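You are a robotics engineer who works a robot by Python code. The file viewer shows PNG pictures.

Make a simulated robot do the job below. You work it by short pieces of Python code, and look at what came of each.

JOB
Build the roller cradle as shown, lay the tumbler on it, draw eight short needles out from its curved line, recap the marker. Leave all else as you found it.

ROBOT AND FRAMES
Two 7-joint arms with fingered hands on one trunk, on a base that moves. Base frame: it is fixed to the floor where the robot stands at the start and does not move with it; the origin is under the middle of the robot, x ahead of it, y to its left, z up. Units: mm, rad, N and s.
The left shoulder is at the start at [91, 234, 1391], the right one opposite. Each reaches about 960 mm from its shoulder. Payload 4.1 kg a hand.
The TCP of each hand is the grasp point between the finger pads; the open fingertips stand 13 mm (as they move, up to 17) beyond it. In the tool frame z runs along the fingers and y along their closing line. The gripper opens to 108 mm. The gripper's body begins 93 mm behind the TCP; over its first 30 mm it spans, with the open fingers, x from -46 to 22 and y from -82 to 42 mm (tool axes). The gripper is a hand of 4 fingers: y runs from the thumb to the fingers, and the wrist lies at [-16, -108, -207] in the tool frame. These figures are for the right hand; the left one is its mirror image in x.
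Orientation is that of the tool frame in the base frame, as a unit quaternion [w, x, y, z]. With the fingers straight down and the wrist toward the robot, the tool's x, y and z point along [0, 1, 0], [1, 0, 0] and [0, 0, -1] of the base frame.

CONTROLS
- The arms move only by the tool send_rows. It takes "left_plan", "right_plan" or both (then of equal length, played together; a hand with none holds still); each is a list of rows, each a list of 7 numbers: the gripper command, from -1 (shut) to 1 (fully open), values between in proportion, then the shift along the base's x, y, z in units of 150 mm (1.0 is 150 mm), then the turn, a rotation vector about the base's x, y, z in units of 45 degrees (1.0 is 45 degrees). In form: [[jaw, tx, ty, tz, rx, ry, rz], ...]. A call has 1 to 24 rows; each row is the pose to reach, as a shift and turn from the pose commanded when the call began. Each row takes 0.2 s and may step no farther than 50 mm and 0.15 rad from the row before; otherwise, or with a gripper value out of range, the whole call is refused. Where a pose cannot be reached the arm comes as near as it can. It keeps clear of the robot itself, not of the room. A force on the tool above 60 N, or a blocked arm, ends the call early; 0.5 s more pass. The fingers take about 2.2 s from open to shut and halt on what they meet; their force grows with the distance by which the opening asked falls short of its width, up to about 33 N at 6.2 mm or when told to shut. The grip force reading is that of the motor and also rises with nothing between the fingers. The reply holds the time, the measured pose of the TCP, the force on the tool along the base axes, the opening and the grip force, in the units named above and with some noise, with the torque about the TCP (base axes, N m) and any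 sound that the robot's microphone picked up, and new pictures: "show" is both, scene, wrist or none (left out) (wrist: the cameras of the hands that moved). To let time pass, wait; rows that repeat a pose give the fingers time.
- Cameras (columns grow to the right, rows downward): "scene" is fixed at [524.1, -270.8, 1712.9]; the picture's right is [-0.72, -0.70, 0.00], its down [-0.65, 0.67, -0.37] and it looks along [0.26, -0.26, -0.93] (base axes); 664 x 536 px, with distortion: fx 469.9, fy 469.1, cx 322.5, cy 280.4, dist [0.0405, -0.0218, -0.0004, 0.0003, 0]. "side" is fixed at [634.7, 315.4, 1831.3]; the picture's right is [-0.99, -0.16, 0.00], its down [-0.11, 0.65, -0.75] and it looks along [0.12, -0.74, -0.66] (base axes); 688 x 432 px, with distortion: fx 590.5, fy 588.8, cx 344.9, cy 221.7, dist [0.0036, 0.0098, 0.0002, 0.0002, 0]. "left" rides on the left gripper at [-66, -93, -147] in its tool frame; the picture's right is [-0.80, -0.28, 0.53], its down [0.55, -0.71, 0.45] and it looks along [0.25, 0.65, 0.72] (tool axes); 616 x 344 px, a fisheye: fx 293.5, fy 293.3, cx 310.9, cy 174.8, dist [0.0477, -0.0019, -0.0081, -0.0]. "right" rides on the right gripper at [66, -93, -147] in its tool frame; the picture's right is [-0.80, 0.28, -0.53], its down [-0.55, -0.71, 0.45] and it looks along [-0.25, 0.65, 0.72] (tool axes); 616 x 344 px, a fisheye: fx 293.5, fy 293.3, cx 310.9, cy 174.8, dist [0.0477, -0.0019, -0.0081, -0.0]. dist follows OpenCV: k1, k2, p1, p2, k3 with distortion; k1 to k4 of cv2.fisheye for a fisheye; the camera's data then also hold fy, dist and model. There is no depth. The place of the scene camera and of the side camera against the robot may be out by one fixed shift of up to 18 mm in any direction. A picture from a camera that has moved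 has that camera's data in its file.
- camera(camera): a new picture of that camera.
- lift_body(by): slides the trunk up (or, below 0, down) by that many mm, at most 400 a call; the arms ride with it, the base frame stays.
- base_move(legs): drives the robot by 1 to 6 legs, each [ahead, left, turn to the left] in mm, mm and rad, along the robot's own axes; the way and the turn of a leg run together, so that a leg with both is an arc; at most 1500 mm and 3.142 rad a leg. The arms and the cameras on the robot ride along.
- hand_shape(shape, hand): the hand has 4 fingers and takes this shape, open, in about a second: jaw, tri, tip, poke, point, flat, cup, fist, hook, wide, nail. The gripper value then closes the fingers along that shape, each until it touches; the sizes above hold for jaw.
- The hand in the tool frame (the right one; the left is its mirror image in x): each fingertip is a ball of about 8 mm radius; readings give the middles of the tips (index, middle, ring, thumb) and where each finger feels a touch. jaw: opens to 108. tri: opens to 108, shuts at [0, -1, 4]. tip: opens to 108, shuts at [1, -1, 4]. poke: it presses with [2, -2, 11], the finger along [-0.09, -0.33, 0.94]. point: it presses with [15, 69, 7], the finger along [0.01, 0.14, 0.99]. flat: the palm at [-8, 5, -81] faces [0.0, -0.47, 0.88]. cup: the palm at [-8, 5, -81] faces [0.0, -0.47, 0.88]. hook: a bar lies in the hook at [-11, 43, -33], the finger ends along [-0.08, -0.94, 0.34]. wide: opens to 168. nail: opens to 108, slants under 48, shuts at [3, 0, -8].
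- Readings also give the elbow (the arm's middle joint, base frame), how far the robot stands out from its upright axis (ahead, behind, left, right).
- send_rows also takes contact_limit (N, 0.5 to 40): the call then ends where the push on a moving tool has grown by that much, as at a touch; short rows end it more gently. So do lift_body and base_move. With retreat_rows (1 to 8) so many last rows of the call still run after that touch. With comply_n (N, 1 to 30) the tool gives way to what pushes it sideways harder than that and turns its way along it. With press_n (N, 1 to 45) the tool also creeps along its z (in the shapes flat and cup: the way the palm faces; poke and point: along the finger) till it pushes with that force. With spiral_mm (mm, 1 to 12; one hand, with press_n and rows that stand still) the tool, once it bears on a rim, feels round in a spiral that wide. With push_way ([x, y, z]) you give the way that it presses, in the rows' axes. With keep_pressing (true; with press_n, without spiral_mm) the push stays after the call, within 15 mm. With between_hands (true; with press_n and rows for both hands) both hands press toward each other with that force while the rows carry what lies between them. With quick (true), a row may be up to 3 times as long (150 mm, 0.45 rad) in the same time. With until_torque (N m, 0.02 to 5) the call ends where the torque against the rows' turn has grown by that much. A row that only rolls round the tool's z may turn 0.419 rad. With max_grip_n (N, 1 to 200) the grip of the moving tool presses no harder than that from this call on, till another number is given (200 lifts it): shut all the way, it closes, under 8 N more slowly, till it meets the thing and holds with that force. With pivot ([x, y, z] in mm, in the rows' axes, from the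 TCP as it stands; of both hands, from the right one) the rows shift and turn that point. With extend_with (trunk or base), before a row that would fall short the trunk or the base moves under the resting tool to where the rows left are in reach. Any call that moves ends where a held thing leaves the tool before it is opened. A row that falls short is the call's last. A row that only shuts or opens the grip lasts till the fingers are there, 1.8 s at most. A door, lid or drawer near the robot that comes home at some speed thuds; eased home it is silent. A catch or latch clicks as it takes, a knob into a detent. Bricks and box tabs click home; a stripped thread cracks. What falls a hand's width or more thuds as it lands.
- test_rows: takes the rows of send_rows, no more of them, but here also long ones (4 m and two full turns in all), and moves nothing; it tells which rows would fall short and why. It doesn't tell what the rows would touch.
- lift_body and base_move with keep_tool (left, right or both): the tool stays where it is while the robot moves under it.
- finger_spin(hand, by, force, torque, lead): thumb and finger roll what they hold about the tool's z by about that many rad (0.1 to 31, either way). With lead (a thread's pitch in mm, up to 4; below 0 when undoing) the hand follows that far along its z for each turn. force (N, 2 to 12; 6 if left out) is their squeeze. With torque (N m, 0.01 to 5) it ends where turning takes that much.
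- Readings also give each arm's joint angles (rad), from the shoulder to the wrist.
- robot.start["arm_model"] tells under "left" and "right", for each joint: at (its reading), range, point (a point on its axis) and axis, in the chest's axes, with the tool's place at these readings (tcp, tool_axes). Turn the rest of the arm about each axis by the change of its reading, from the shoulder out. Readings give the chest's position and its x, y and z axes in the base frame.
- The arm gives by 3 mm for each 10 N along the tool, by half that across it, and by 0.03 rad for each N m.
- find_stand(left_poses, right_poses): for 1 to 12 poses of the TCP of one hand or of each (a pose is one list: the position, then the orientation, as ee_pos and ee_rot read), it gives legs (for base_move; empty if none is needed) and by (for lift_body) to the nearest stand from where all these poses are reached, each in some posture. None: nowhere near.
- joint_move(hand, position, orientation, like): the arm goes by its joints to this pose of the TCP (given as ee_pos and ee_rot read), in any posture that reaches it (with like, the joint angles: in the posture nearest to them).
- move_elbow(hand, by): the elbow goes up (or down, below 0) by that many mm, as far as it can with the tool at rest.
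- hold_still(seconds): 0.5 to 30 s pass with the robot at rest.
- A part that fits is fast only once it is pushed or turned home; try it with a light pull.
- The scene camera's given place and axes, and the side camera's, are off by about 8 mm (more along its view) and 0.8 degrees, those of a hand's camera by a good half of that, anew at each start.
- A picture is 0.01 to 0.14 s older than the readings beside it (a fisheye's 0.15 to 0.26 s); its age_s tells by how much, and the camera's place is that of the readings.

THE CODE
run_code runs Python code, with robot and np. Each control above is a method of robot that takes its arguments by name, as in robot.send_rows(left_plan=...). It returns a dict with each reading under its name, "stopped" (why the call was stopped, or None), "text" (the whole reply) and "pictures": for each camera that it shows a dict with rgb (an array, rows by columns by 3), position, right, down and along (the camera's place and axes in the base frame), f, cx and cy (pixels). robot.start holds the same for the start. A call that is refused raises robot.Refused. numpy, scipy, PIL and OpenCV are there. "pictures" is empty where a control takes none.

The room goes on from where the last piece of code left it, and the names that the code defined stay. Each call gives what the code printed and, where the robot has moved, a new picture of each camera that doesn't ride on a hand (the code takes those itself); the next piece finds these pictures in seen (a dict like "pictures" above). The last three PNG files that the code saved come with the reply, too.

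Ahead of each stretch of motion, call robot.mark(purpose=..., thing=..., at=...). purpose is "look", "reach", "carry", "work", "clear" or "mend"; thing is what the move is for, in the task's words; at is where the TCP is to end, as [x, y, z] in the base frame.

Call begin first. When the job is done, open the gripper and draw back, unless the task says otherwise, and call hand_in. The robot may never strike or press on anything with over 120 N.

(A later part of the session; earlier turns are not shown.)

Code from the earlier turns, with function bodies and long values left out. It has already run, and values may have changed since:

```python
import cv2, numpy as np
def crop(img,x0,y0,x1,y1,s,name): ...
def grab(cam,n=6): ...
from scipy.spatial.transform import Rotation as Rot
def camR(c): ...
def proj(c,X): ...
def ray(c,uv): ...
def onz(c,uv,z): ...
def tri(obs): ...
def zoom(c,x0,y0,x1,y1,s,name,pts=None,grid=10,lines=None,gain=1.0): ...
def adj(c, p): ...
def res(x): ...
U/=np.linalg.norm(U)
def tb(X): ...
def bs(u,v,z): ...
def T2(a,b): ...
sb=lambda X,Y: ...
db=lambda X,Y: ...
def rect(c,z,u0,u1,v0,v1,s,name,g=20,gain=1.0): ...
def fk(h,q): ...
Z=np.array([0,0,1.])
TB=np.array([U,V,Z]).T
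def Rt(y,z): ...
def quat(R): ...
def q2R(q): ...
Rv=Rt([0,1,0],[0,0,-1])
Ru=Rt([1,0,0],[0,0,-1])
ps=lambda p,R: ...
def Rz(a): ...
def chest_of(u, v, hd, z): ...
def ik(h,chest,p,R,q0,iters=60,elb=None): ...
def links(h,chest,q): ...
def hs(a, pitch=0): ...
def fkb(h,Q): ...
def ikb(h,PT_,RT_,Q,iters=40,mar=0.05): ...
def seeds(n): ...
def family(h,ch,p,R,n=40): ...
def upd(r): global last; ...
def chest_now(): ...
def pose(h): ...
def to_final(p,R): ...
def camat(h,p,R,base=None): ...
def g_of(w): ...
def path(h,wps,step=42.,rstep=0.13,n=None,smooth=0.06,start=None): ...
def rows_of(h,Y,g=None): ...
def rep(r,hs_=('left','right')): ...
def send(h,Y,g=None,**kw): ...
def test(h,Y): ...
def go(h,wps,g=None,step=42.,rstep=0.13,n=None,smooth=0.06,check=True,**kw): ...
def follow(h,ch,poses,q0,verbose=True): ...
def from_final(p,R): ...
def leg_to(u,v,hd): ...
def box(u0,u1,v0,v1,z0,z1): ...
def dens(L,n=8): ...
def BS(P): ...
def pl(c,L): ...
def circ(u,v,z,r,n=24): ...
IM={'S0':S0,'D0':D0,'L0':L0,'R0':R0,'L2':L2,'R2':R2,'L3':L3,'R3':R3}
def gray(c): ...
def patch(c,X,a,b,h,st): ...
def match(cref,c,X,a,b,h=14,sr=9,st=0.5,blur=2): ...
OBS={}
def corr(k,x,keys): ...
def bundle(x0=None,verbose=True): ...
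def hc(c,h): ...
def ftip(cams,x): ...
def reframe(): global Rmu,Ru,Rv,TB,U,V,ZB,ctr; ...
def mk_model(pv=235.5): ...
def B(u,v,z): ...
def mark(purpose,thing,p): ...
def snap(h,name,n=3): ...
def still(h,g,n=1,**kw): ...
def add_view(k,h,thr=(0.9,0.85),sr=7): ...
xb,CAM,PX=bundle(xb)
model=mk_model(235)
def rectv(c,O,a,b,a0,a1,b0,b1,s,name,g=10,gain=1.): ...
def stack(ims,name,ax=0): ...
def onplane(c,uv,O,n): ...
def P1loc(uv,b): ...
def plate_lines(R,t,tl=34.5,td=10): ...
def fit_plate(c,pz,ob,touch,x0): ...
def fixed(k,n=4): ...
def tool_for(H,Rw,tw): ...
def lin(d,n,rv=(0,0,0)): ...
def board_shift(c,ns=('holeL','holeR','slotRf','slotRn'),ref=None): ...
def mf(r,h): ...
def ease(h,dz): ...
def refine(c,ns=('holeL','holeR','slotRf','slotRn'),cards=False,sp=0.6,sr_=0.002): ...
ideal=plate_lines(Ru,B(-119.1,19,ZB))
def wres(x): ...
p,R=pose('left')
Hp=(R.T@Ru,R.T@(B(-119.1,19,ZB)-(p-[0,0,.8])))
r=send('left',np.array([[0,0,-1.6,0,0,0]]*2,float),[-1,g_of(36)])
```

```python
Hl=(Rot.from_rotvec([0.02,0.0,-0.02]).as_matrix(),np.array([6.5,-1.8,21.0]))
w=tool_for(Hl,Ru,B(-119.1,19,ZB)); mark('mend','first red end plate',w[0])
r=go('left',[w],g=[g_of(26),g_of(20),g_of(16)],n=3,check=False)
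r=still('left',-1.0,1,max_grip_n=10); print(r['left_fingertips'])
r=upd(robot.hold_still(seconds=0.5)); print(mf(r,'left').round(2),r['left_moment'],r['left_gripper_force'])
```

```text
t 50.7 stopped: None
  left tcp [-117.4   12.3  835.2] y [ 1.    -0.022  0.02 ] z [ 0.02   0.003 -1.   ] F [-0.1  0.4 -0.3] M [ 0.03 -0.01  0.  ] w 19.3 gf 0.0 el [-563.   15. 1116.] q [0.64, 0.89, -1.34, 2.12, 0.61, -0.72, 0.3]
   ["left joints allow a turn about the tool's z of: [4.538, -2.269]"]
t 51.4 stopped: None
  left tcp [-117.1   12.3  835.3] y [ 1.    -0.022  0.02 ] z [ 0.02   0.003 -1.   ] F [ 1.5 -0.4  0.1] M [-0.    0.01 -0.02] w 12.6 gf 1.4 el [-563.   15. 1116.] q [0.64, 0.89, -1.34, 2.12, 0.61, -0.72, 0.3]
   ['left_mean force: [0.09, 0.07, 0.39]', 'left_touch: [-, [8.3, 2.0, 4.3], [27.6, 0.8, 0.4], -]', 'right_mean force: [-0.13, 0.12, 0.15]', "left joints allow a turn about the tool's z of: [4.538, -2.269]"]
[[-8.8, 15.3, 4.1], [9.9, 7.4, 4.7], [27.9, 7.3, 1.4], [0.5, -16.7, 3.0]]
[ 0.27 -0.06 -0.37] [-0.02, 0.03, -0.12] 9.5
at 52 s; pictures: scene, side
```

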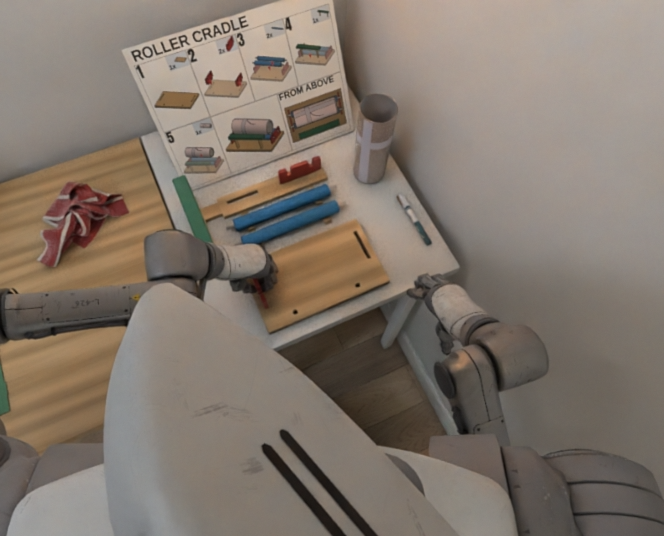

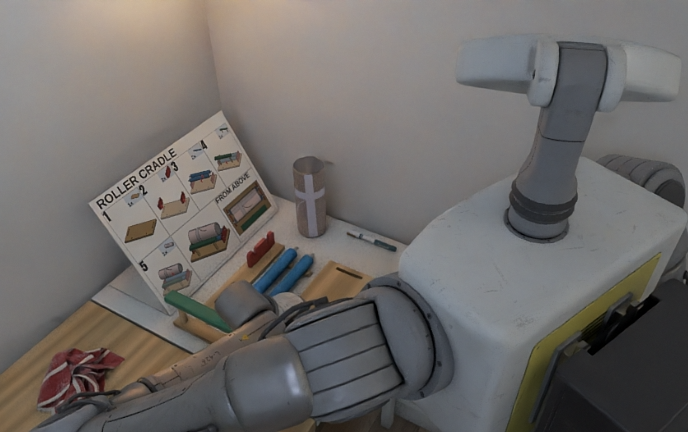

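```python
print(r['left_fingertips'],r['left_touch'],r['left_width'])
r=send('left',lin((0,0,-6),6),contact_limit=9)
print(r['left_fingertips'])
```

```text
[[-8.4, 10.1, 1.6], [10.2, 8.1, 3.7], [28.4, 7.9, 0.5], [-1.5, -11.1, 1.5]] [[-8.5, 3.5, 1.8], [9.9, 3.3, 3.0], [27.8, 2.0, -0.5], [0.8, -5.4, 1.2]] 10.0
t 53.8 stopped: None
  left tcp [-116.2   12.1  831.8] y [ 0.999 -0.024  0.023] z [ 0.023  0.006 -1.   ] F [1.8 1.2 7.7] M [ 0.05  0.04 -0.09] w 8.6 gf 9.8 el [-563.   14. 1115.] q [0.64, 0.89, -1.34, 2.11, 0.61, -0.71, 0.3]
   ['left_touch: [[-8.2, 3.3, 2.0], [8.6, 2.7, 4.3], [27.1, 2.4, -0.5], [0.2, -4.8, 2.5]]', "left joints allow a turn about the tool's z of: [4.538, -2.269]", 'heard: snap']
[[-8.4, 10.1, 1.6], [10.2, 8.1, 3.7], [27.1, 7.4, 0.1], [-1.5, -11.1, 1.5]]
at 54 s; pictures: scene, side
```

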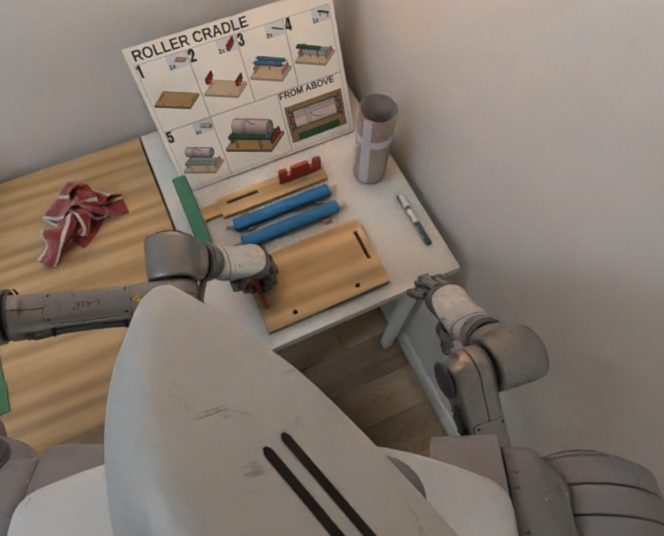

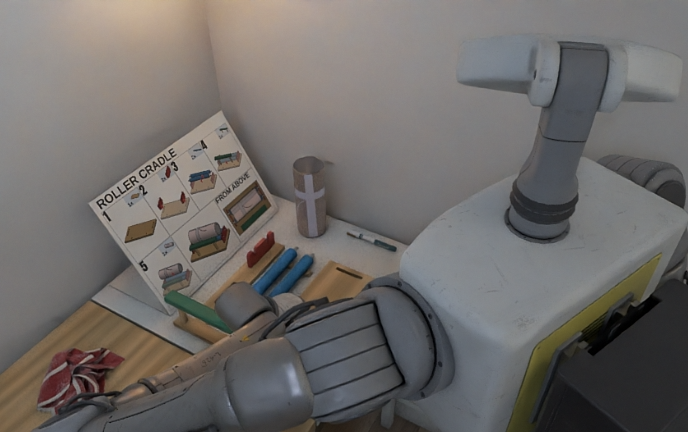

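```python
mark('clear','first red end plate',pose('left')[0]+[0,0,50])
r=send('left',np.array([[0,0,z,0,0,0] for z in (0.5,1,1.5,2,2)],float),[g_of(6),g_of(12),g_of(20),g_of(30),g_of(38)])
print(r['left_fingertips'])
c9=refine(hc(grab('left',4),'left')); r9=refine(hc(grab('right',3),'right'),cards=True)
zoom(c9,255,155,395,305,7,'a.png',lines=[proj(c9,l) for l in ideal],gain=1.4)
zoom(r9,80,0,180,55,10,'b.png',lines=[proj(r9,l) for l in ideal],gain=1.4)
```

```text
t 57.0 stopped: None
  left tcp [-118.1   11.8  830.5] y [ 0.999 -0.028  0.023] z [ 0.023  0.006 -1.   ] F [ 0.1 -0.2  0.3] M [-0.01  0.01  0.01] w 38.0 gf 0.1 el [-562.   15. 1116.] q [0.63, 0.89, -1.34, 2.11, 0.61, -0.71, 0.3]
   ["left joints allow a turn about the tool's z of: [4.538, -2.269]", 'heard: pop']
[[-8.7, 25.6, 3.7], [8.6, 25.5, 3.4], [26.6, 27.3, -0.7], [1.9, -27.6, 3.1]]
refine 4 [ 1.1759  0.078  -0.8399  0.0006  0.001   0.0003]
refine 9 [-1.3118 -0.1626 -0.4354 -0.0002 -0.0006  0.0001]
at 57 s; pictures: scene, side, a.png, b.png
```

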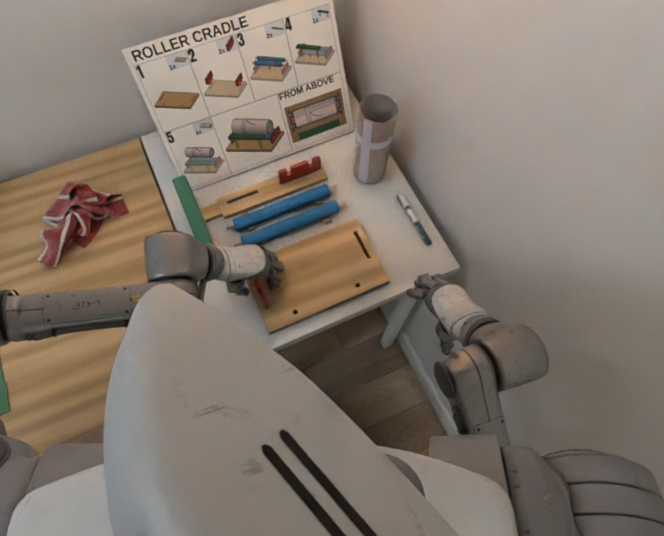

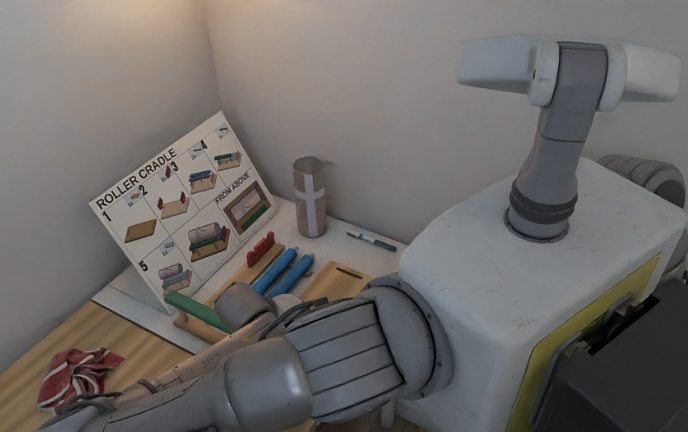

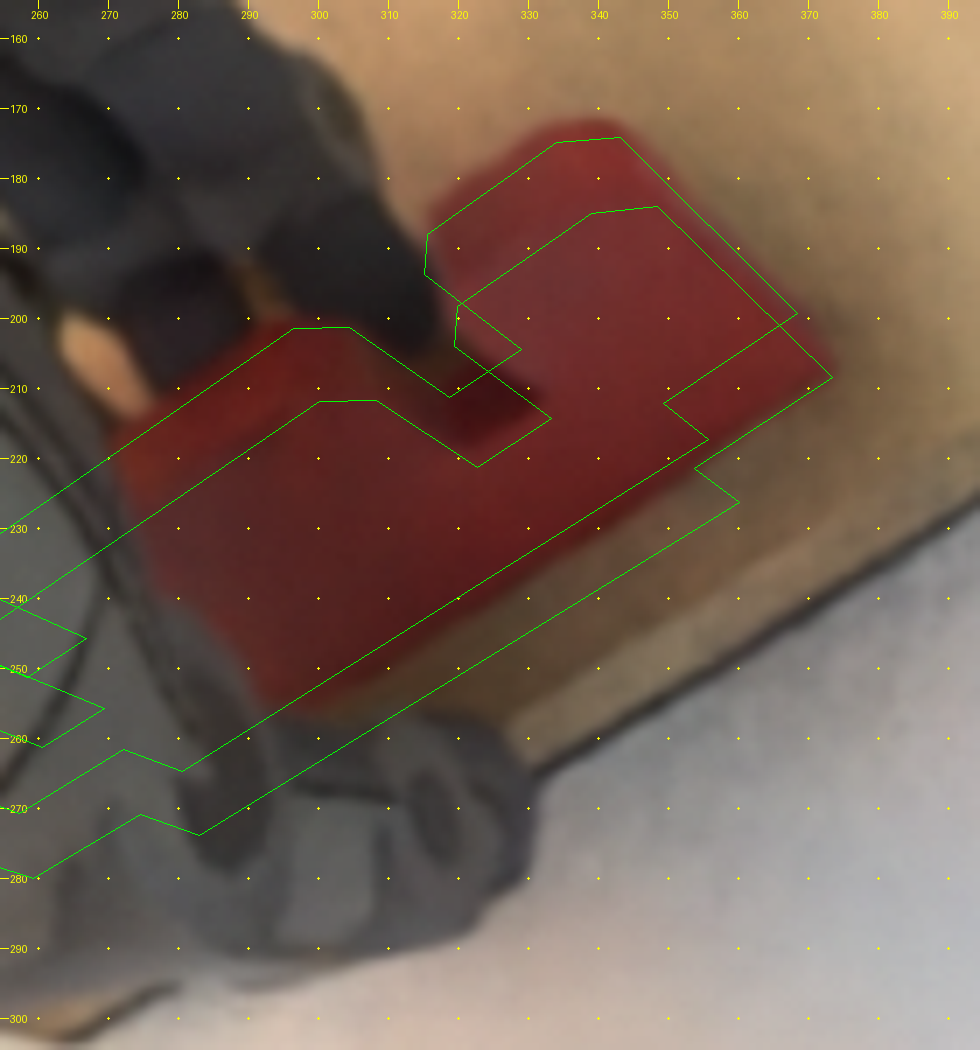

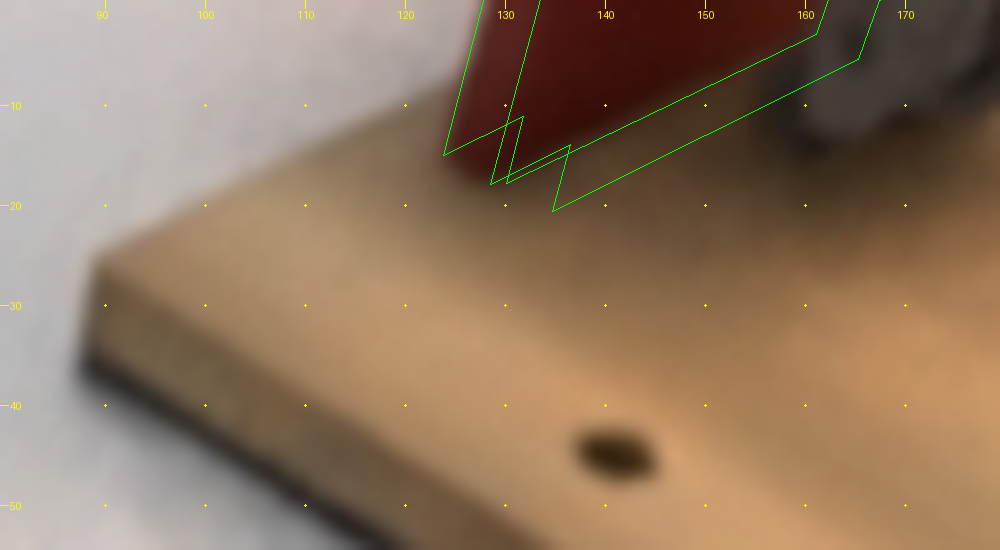

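```python
p,R=pose('left'); tgt=B(-110,-11,874)
mark('work','first red end plate',B(-110,-11,865))
Y=path('left',[(p+[0,0,45],R),(B(-113,3,888),Rt([0.5,1,0],[0,0,-1])),(B(-110,-11,884),Rv),(tgt,Rv)],n=18,smooth=0.025)
print(Y[:4].round(2))
if test('left',Y): r=send('left',Y,g_of(45))
p,R=pose('left'); tips=np.array(r['left_fingertips'])@R.T+p; print([tb(t).round(1) for t in tips])
c=snap('left','L10'); zoom(c,200,120,480,344,4,'a.png',lines=[proj(c,l) for l in ideal]+pl(c,model),gain=1.4,grid=20)
```

```text
[[-0.   -0.   12.22  0.    0.    0.  ]
 [-0.1  -0.02 36.76  0.    0.    0.01]
 [-0.83 -0.14 45.95  0.    0.    0.09]
 [-1.79 -0.29 47.23  0.    0.    0.2 ]]
test: every row is in reach
t 61.0 stopped: None
  left tcp [-108.2  -10.7  872.6] y [-0.004  1.    -0.009] z [ 0.003 -0.009 -1.   ] F [-0.   0.6  0. ] M [-0.   -0.02 -0.03] w 45.5 gf 0.2 el [-437. -128.  959.] q [0.3, 0.32, -1.11, 2.12, -0.24, -1.95, 1.5]
   ["left joints allow a turn about the tool's z of: [6.283, -0.524]"]
[array([-99. ,  20.1, 868.4]), array([-117.5,   18.8,  868.8]), array([-134.8,   20.6,  873. ]), array([-111.1,  -41.8,  869.8])]
at 61 s; pictures: scene, side, a.png
```

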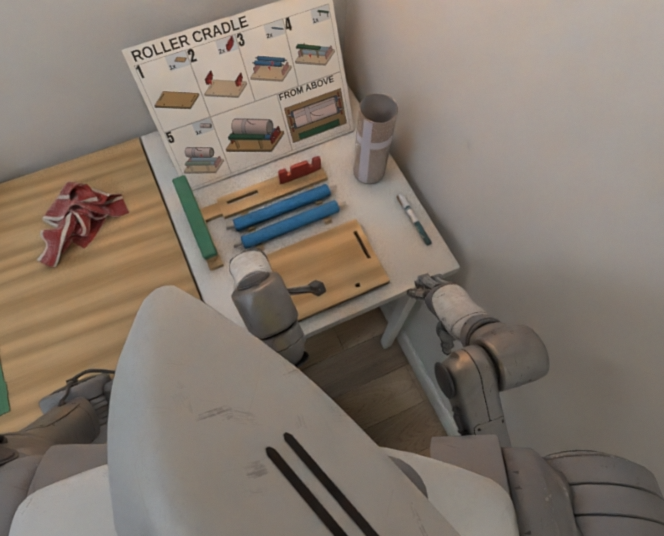

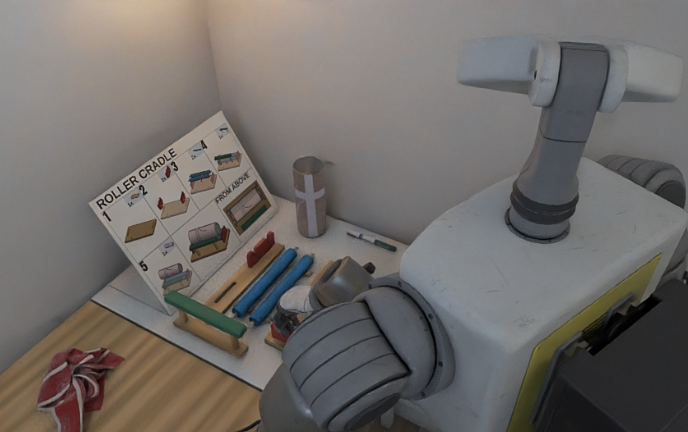

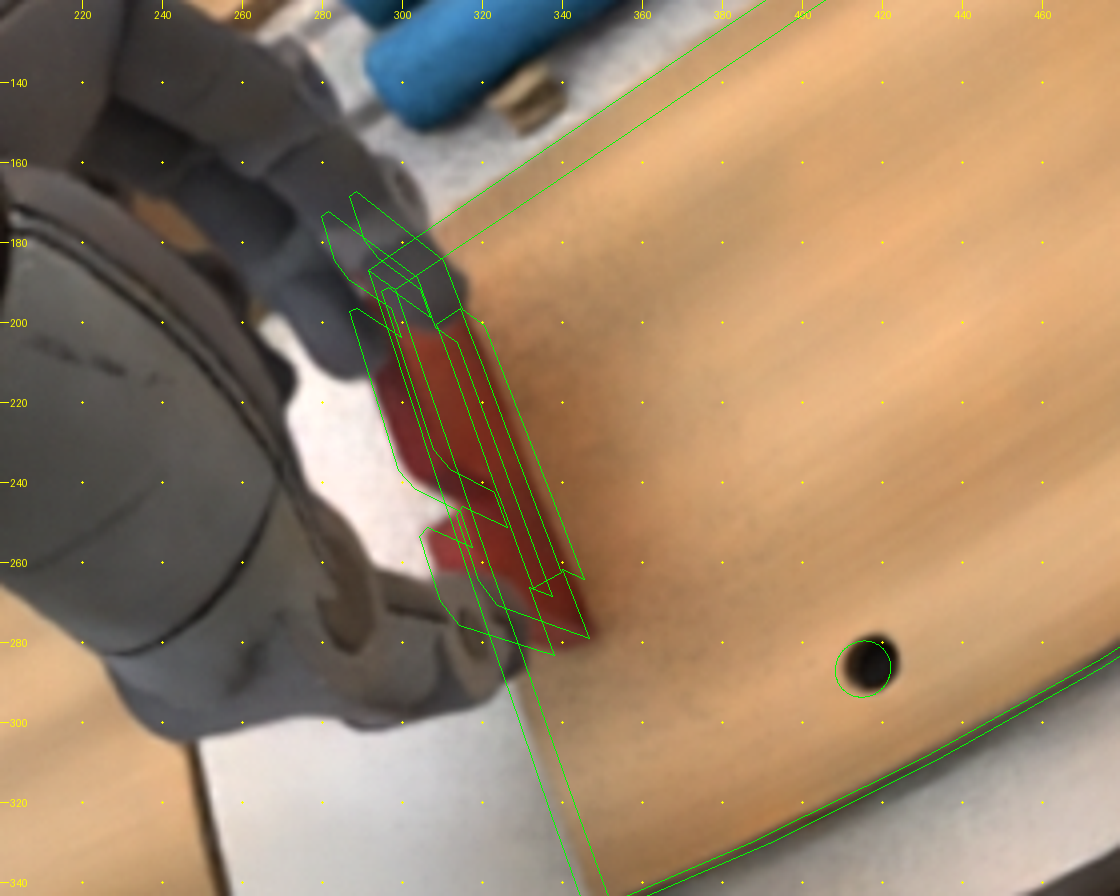

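```python
print(board_shift(fixed('S'),ns=('holeR','slotRf','slotRn')),board_shift(c))
r=send('left',lin((0,0,-13),10),contact_limit=11)
print(r['left_fingertips'])
```

```text
{'holeR': [0.27, 0.21], 'slotRf': [0.27, 0.38], 'slotRn': [0.22, 0.36]} {'holeL': [2.02, 0.88], 'holeR': [1.26, 1.43], 'slotRf': [-0.09, 2.32], 'slotRn': [0.5, 1.76]}
t 63.3 stopped: stopped in row 9 (left hand): the force on the tool changed by as much as was asked; the commanded pose now lies on the row's line, as far along as the tool got
  left tcp [-107.8  -10.3  871.2] y [0.001 1.    0.007] z [ 0.005  0.007 -1.   ] F [1.  0.6 3.4] M [ 0.08  0.06 -0.02] w 44.5 gf 0.0 el [-442. -129.  962.] q [0.3, 0.33, -1.12, 2.11, -0.26, -1.93, 1.5]
   ['left_touch: [-, [12.1, 27.6, 13.9], -, -]', "left joints allow a turn about the tool's z of: [6.283, -0.524]", 'heard: snap', "stopped in row 9 (left hand): the force on the tool changed by as much as was asked; the commanded pose now lies on the row's line, as far along as the tool got"]
[[-9.3, 30.8, 3.9], [9.9, 29.4, 5.7], [26.5, 31.5, -0.8], [3.1, -31.0, 3.1]]
at 63 s; pictures: scene, side
```

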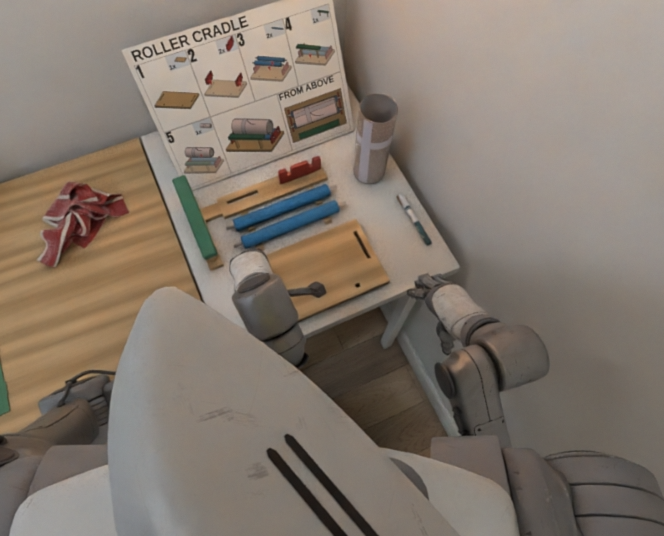

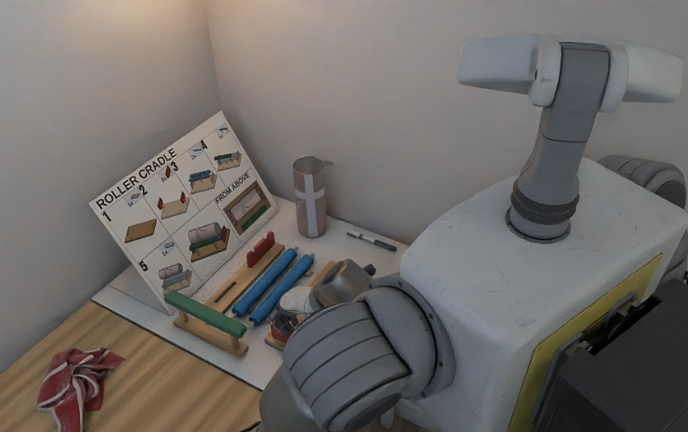

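```python
ztop_touch=(pose('left')[0]+pose('left')[1]@[12.1,27.6,13.9]); print(tb(ztop_touch))
mark('clear','first red end plate',pose('left')[0]+[0,0,14])
r=send('left',np.array([[0,0,z,0,0,0] for z in (1.5,4,9,14)],float))
c=snap('left','L11'); c=refine(c); r9b=refine(hc(grab('right',3),'right'),cards=True)
zoom(c,260,150,400,310,7,'a.png',lines=[proj(c,l) for l in ideal],gain=1.4,grid=20)
zoom(r9b,80,0,180,55,10,'b.png',lines=[proj(r9b,l) for l in ideal],gain=1.4)
```

```text
[-119.81901953   17.41707601  857.42768869]
t 64.4 stopped: None
  left tcp [-109.2  -10.3  882.2] y [-0.009  1.    -0.007] z [ 0.003 -0.007 -1.   ] F [-0.2  0.   0.2] M [-0.02 -0.01 -0.01] w 45.5 gf 0.0 el [-438. -128.  959.] q [0.31, 0.31, -1.1, 2.13, -0.25, -1.97, 1.49]
   ["left joints allow a turn about the tool's z of: [6.283, -0.349]"]
refine 4 [-0.2677  2.0405  0.782  -0.0014 -0.0014  0.0017]
refine 8 [ 0.4889 -0.055  -0.449  -0.0002  0.0008  0.0009]
at 64 s; pictures: scene, side, a.png, b.png
```

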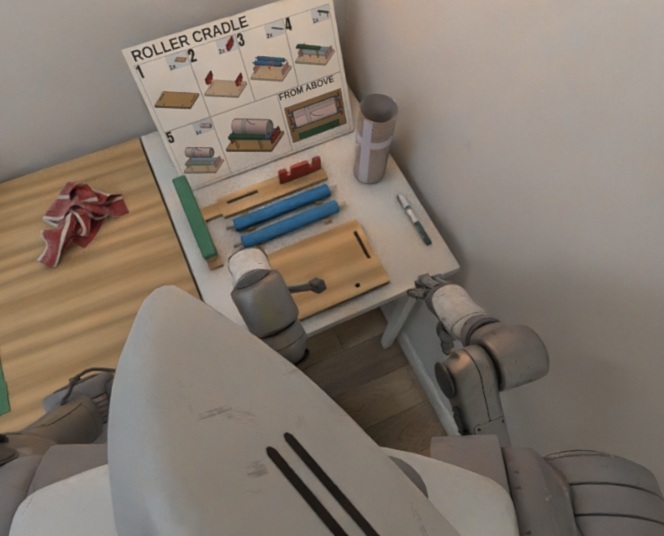

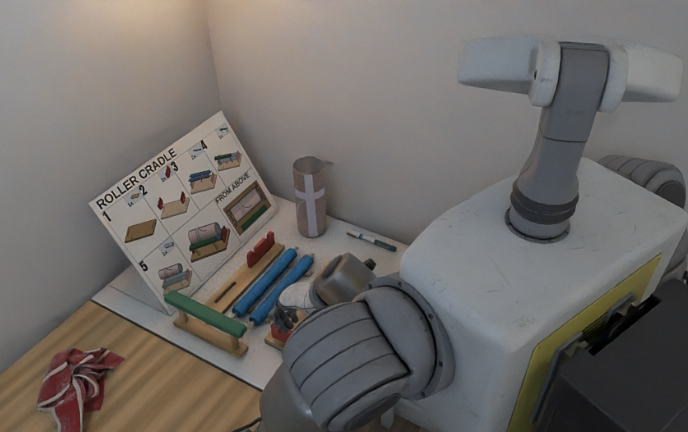

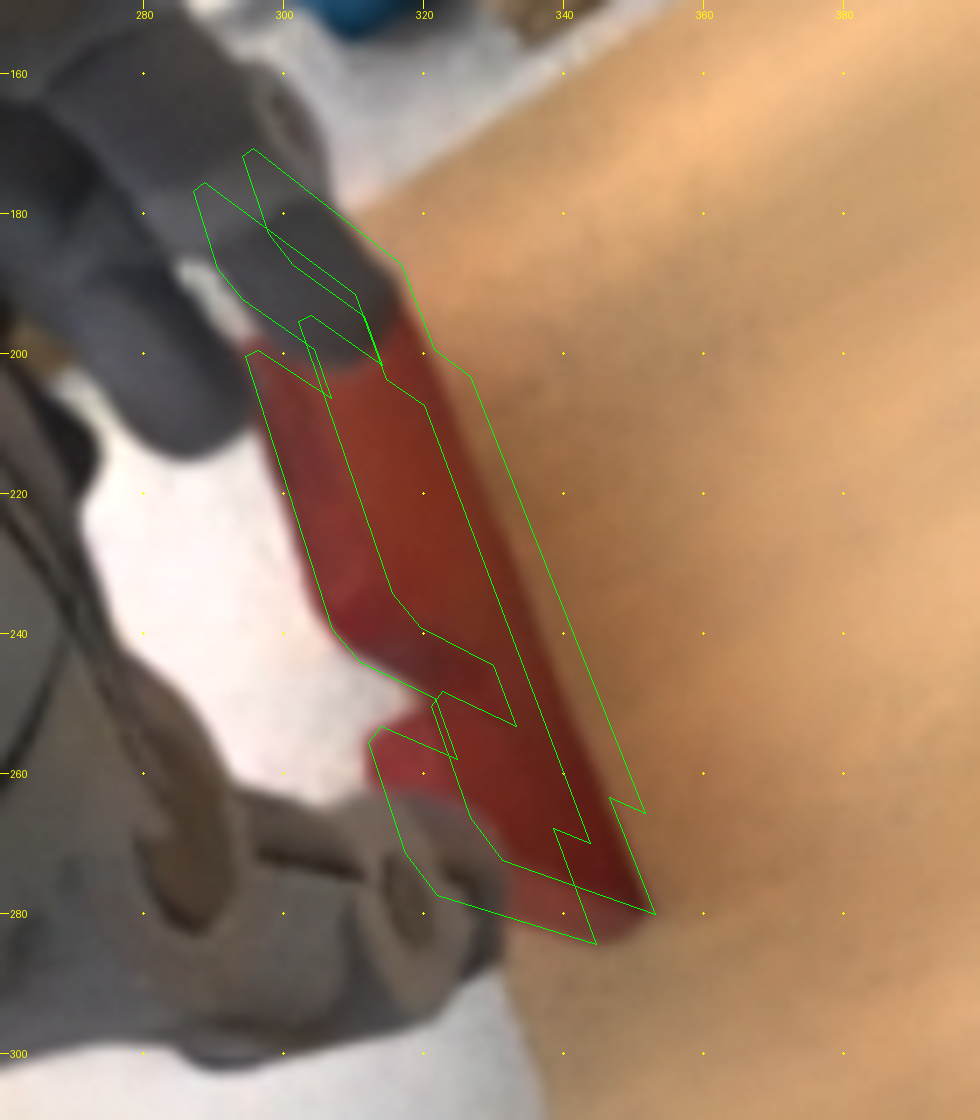

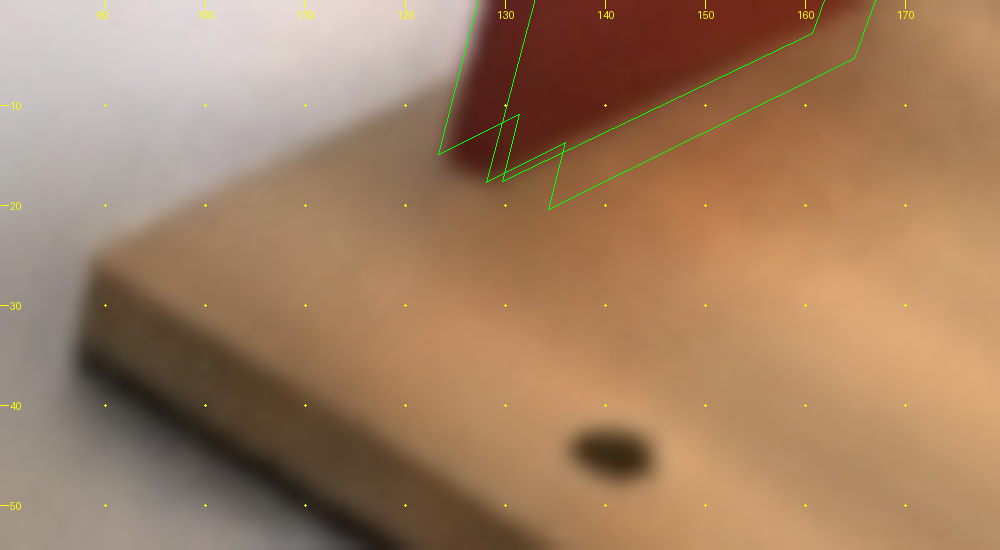

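```python
add_view('L10','left',thr=(0.9,0.8)); add_view('L11','left',thr=(0.9,0.8))
for k in('L10','L11'):
    for n in('slotLf','slotLn'): OBS[n].pop(k,None)
def fz(cams,x):
    fn=[n for n in OBS if len(OBS[n])>=2]; nk=len([k for k in IM if k[0] in 'LR']); X=x[27+6*nk+3:].reshape(-1,3)
    return np.array([(X[fn.index('holeL'),2]-817.0)/0.6])
EXTRA=[ftip,fz]
xb,CAM,PX=bundle(xb); reframe(); model=mk_model(235)
stack([rectv(CAM[k],B(0,231,ZB),U,Z,-125,125,-12,55,5,None,gain=1.5) for k in('L4','L11','R2')],'b.png')
```

```text
L10 ['c9', 'c19', 'c30', 'c37', 'c38', 'c63', 'holeL', 'holeR', 'slotRf', 'slotRn']
L11 ['c9', 'c19', 'c30', 'c37', 'c38', 'c63', 'holeL', 'holeR', 'slotRf', 'slotRn']
cost 129.96363744357777
[[-9.5261 -4.2199 -4.6699  0.0013 -0.0015 -0.0114]
 [-3.4851  2.6585  8.5616 -0.0026  0.0014  0.0021]
 [ 3.9671  1.0699 -2.535  -0.0015 -0.0049 -0.0002]
 [ 0.3089  2.1619 -8.6714 -0.0051  0.0006 -0.0036]]
sd [0.7947 0.7284 1.1797 0.0019 0.002  0.0017 0.9222 1.1143 1.3962 0.0022 0.0018 0.0018]
odo [ 0.2056 -1.9097  0.0003]
{'S0': 0.1, 'D0': 0.08, 'L0': 0.09, 'R0': 0.19, 'L2': 0.1, 'R2': 0.24, 'L3': 0.1, 'R3': 0.27, 'L4': 0.09, 'L6': 0.19, 'L10': 0.11, 'L11': 0.11}
holeL [-69.7 -59.8 814.5] [0.6 0.5 1.3]
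holeR [ 70.4 -59.4 814.5] [0.7 0.6 1.3]
slotLf [-119.    54.9  814.5] [0.7 0.6 1.3]
slotLn [-119.3  -15.5  814.5] [0.6 0.6 1.3]
slotRf [118.3  55.7 814.6] [0.7 0.7 1.3]
slotRn [119.6 -14.8 814.5] [0.7 0.7 1.3]
frame [ 808.6 -522.4  814.5] -20.83
at 64 s; pictures: b.png
```

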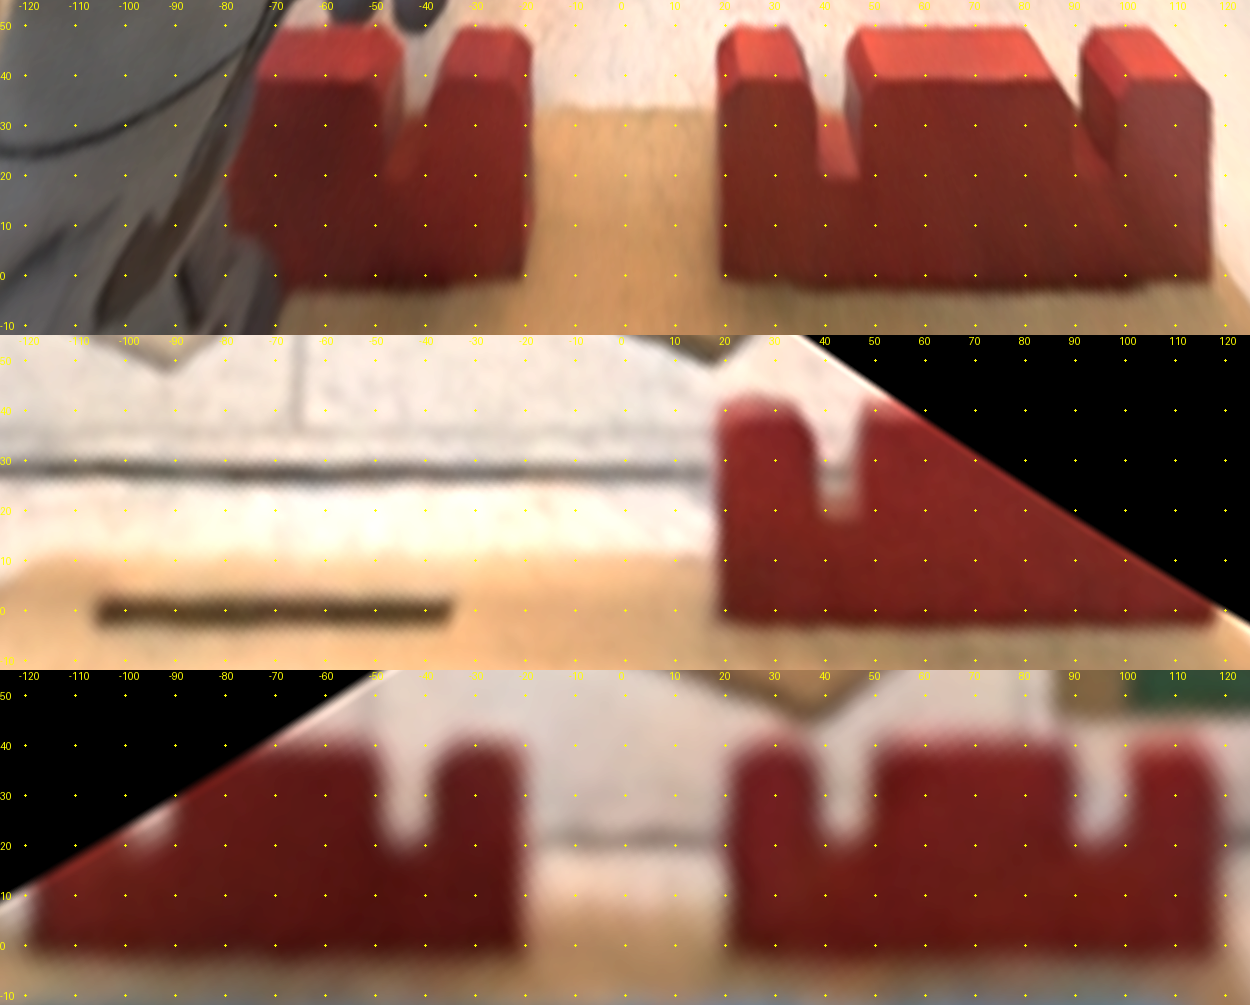

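```python
Hl=(Rot.from_rotvec([0.025,0.0,-0.03]).as_matrix(),np.array([6.5,-1.8,20.5]))
w=tool_for(Hl,Rv,B(68.5,234.8,ZB)); mark('reach','second red end plate',w[0])
p,R=pose('left')
Y=path('left',[(B(-80,40,895),Rv),(w[0]+TB@[-12,-15,60],w[1]),(w[0]+[0,0,32],w[1]),w],n=15,smooth=0.03)
print([tb(p+y[:3]).round() for y in Y[-6:]])
if test('left',Y): r=send('left',Y,np.linspace(g_of(45),g_of(34),15))
c=refine(snap('left','L12'),ns=(),cards=True)
zoom(c,255,155,395,305,7,'a.png',lines=[proj(c,l) for l in plate_lines(Rv,B(68.5,234.8,ZB))],gain=1.4)
```

```text
[array([ 35., 185., 895.]), array([ 51., 206., 895.]), array([ 66., 224., 887.]), array([ 74., 234., 865.]), array([ 75., 236., 844.]), array([ 75., 236., 835.])]
test: every row is in reach
t 68.0 stopped: None
  left tcp [ 76.7 236.1 835.7] y [0.035 0.999 0.027] z [-0.     0.027 -1.   ] F [-0.2  0.6  0.4] M [ 0.01 -0.03 -0.03] w 34.8 gf 0.1 el [-249.  -26. 1062.] q [0.85, 0.05, -0.96, 0.99, 0.06, -1.3, 1.44]
   ["left joints allow a turn about the tool's z of: [1.745, -0.524]"]
refine 21 [ 0.0461  0.152   0.658  -0.001   0.0006 -0.0011]
at 68 s; pictures: scene, side, a.png
```

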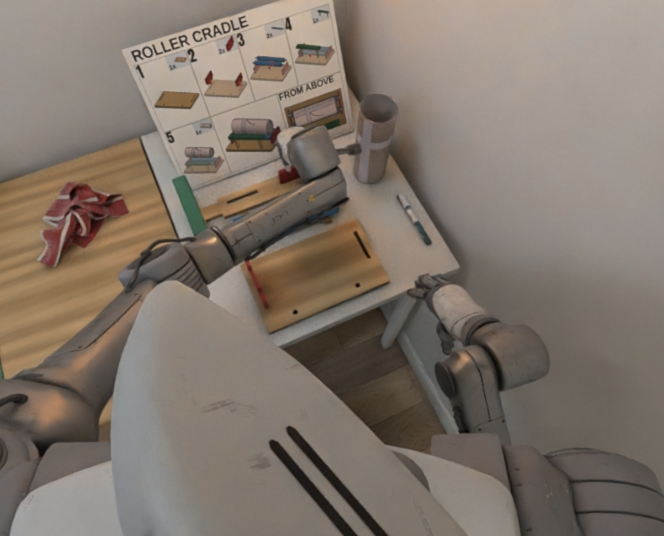

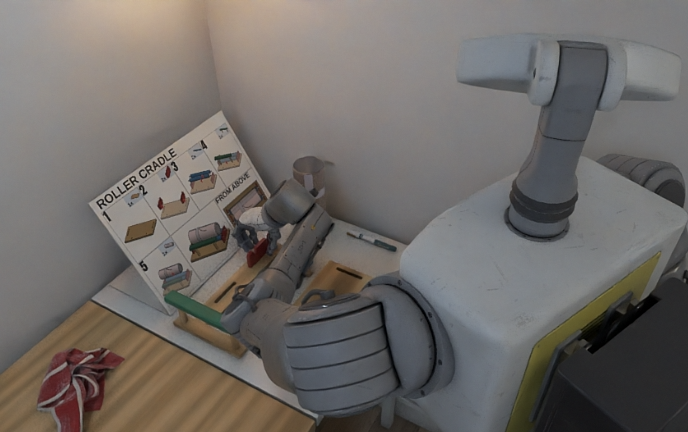

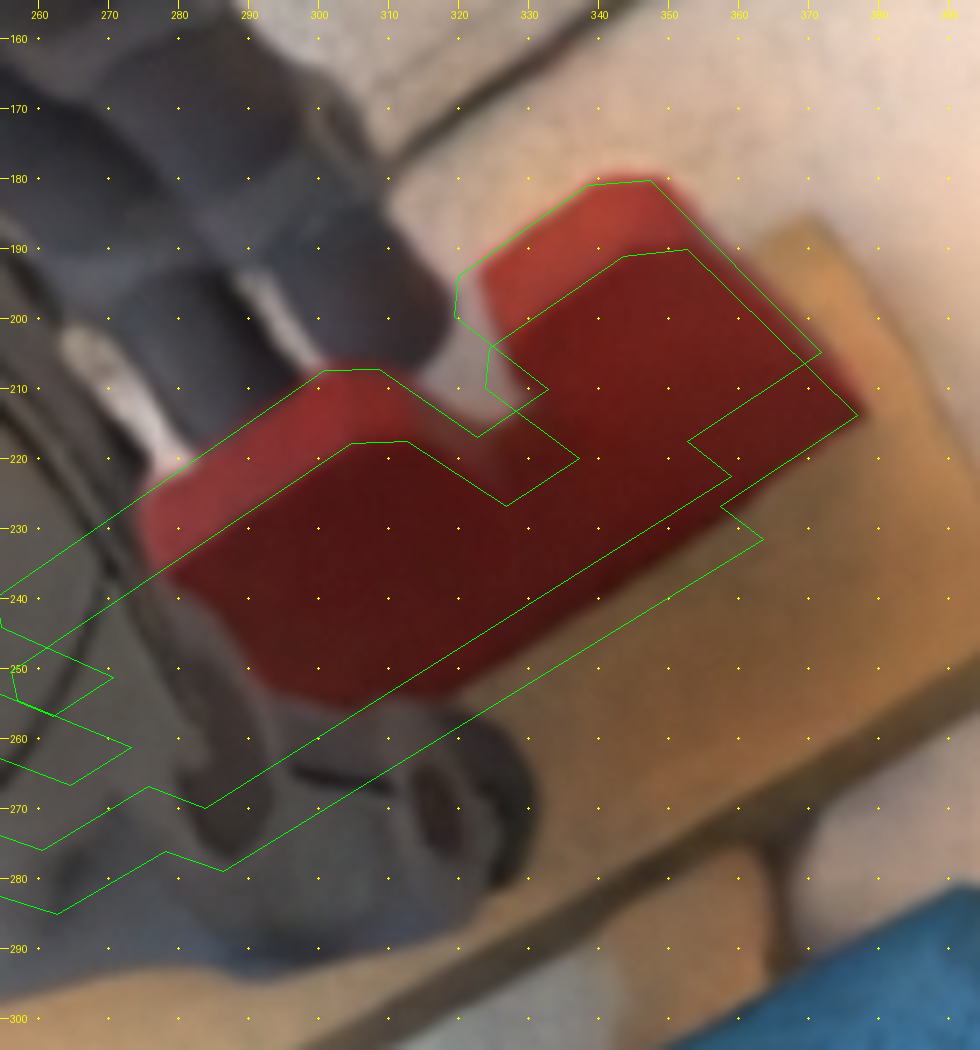

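```python
r=send('left',np.zeros((4,6)),-1.0,max_grip_n=14); print(r['left_fingertips'])
if r['left_gripper_force']<12: r=upd(robot.hold_still(seconds=0.5)); print(r['left_gripper_force'],r['left_touch'])
p,R=pose('left'); w=tool_for(Hl,Ru,B(119.3,19,ZB+19))
mark('carry','second red end plate',w[0]-[0,0,19])
Y=path('left',[(p+[0,0,55]+TB@[0,-5,0],R),(B(112,55,895),Rt([1,0.15,0],[0,0,-1])),(w[0]+[0,0,20],w[1]),w],n=20,smooth=0.03,start=(p+[0,0,18],R)); Y[:,2]+=18
Y=np.vstack([[0,0,3,0,0,0],[0,0,9,0,0,0],[0,0,17,0,0,0],Y]); print(Y[:6].round(1))
if test('left',Y): r=send('left',Y)
print(r['left_fingertips'])
c=refine(snap('left','L13'),ns=('holeR',)); cr=refine(hc(grab('right',4),'right'),ns=('holeL','holeR','slotRn'),cards=True); s13=fixed('S')
p,R=pose('left'); pls=plate_lines(R@Hl[0],p+R@Hl[1])
zoom(c,255,155,395,305,7,'a.png',lines=[proj(c,l) for l in pls]+pl(c,model),gain=1.4)
zoom(cr,270,30,340,125,11,'b.png',lines=[proj(cr,l) for l in pls]+pl(cr,model[12:]),gain=1.4)
zoom(s13,335,210,395,275,14,'c.png',lines=[proj(s13,l) for l in pls],gain=1.2)
```

```text
t 70.7 stopped: None
  left tcp [ 76.5 236.3 835.6] y [0.035 0.999 0.027] z [-0.     0.027 -1.   ] F [0.4 0.8 0.2] M [ 0.06  0.06 -0.01] w 2.2 gf 14.2 el [-249.  -26. 1062.] q [0.85, 0.05, -0.96, 0.99, 0.05, -1.3, 1.43]
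   ['left_mean force: [0.26, -0.05, 0.14]', 'left_touch: [[-9.9, 0.5, 5.1], [10.3, -0.6, 3.5], [26.3, -1.3, 1.1], [-0.3, -6.4, 2.8]]', 'right_mean force: [-0.07, 0.02, 0.09]', "left joints allow a turn about the tool's z of: [1.745, -0.524]"]
[[-10.4, 6.4, 5.2], [9.4, 6.2, 3.1], [27.1, 4.4, 0.8], [-0.3, -12.5, 3.3]]
[[  0.    0.    3.    0.    0.    0. ]
 [  0.    0.    9.    0.    0.    0. ]
 [  0.    0.   17.    0.    0.    0. ]
 [ -1.5   0.5  28.3   0.    0.   -0. ]
 [ -6.    1.8  47.4   0.    0.   -0. ]
 [-16.2   3.7  55.    0.    0.   -0.1]]
test: every row is in reach
t 75.8 stopped: None
  left tcp [118.8  12.2 853.3] y [ 0.999 -0.029  0.021] z [ 0.021 -0.005 -1.   ] F [ 0.9  0.1 -0.2] M [ 0.    0.   -0.02] w 1.7 gf 14.0 el [-336.   14. 1071.] q [0.84, 0.32, -1.22, 1.64, 0.73, -0.91, 0.24]
   ['left_touch: [[-9.2, 1.6, 4.8], [9.8, 0.0, 4.7], [26.9, -0.8, -1.0], [0.0, -6.7, 2.6]]', "left joints allow a turn about the tool's z of: [1.745, -1.571]"]
[[-8.2, 6.1, 5.1], [9.4, 6.2, 3.1], [26.9, 4.7, -1.2], [-0.3, -12.5, 3.3]]
refine 1 [ 1.5797  0.2164 -0.4573 -0.0006  0.0019 -0.0001]
refine 4 [ 0.6342  0.0652 -0.0135  0.0018 -0.0002 -0.0018]
at 76 s; pictures: scene, side, a.png, b.png, c.png
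```

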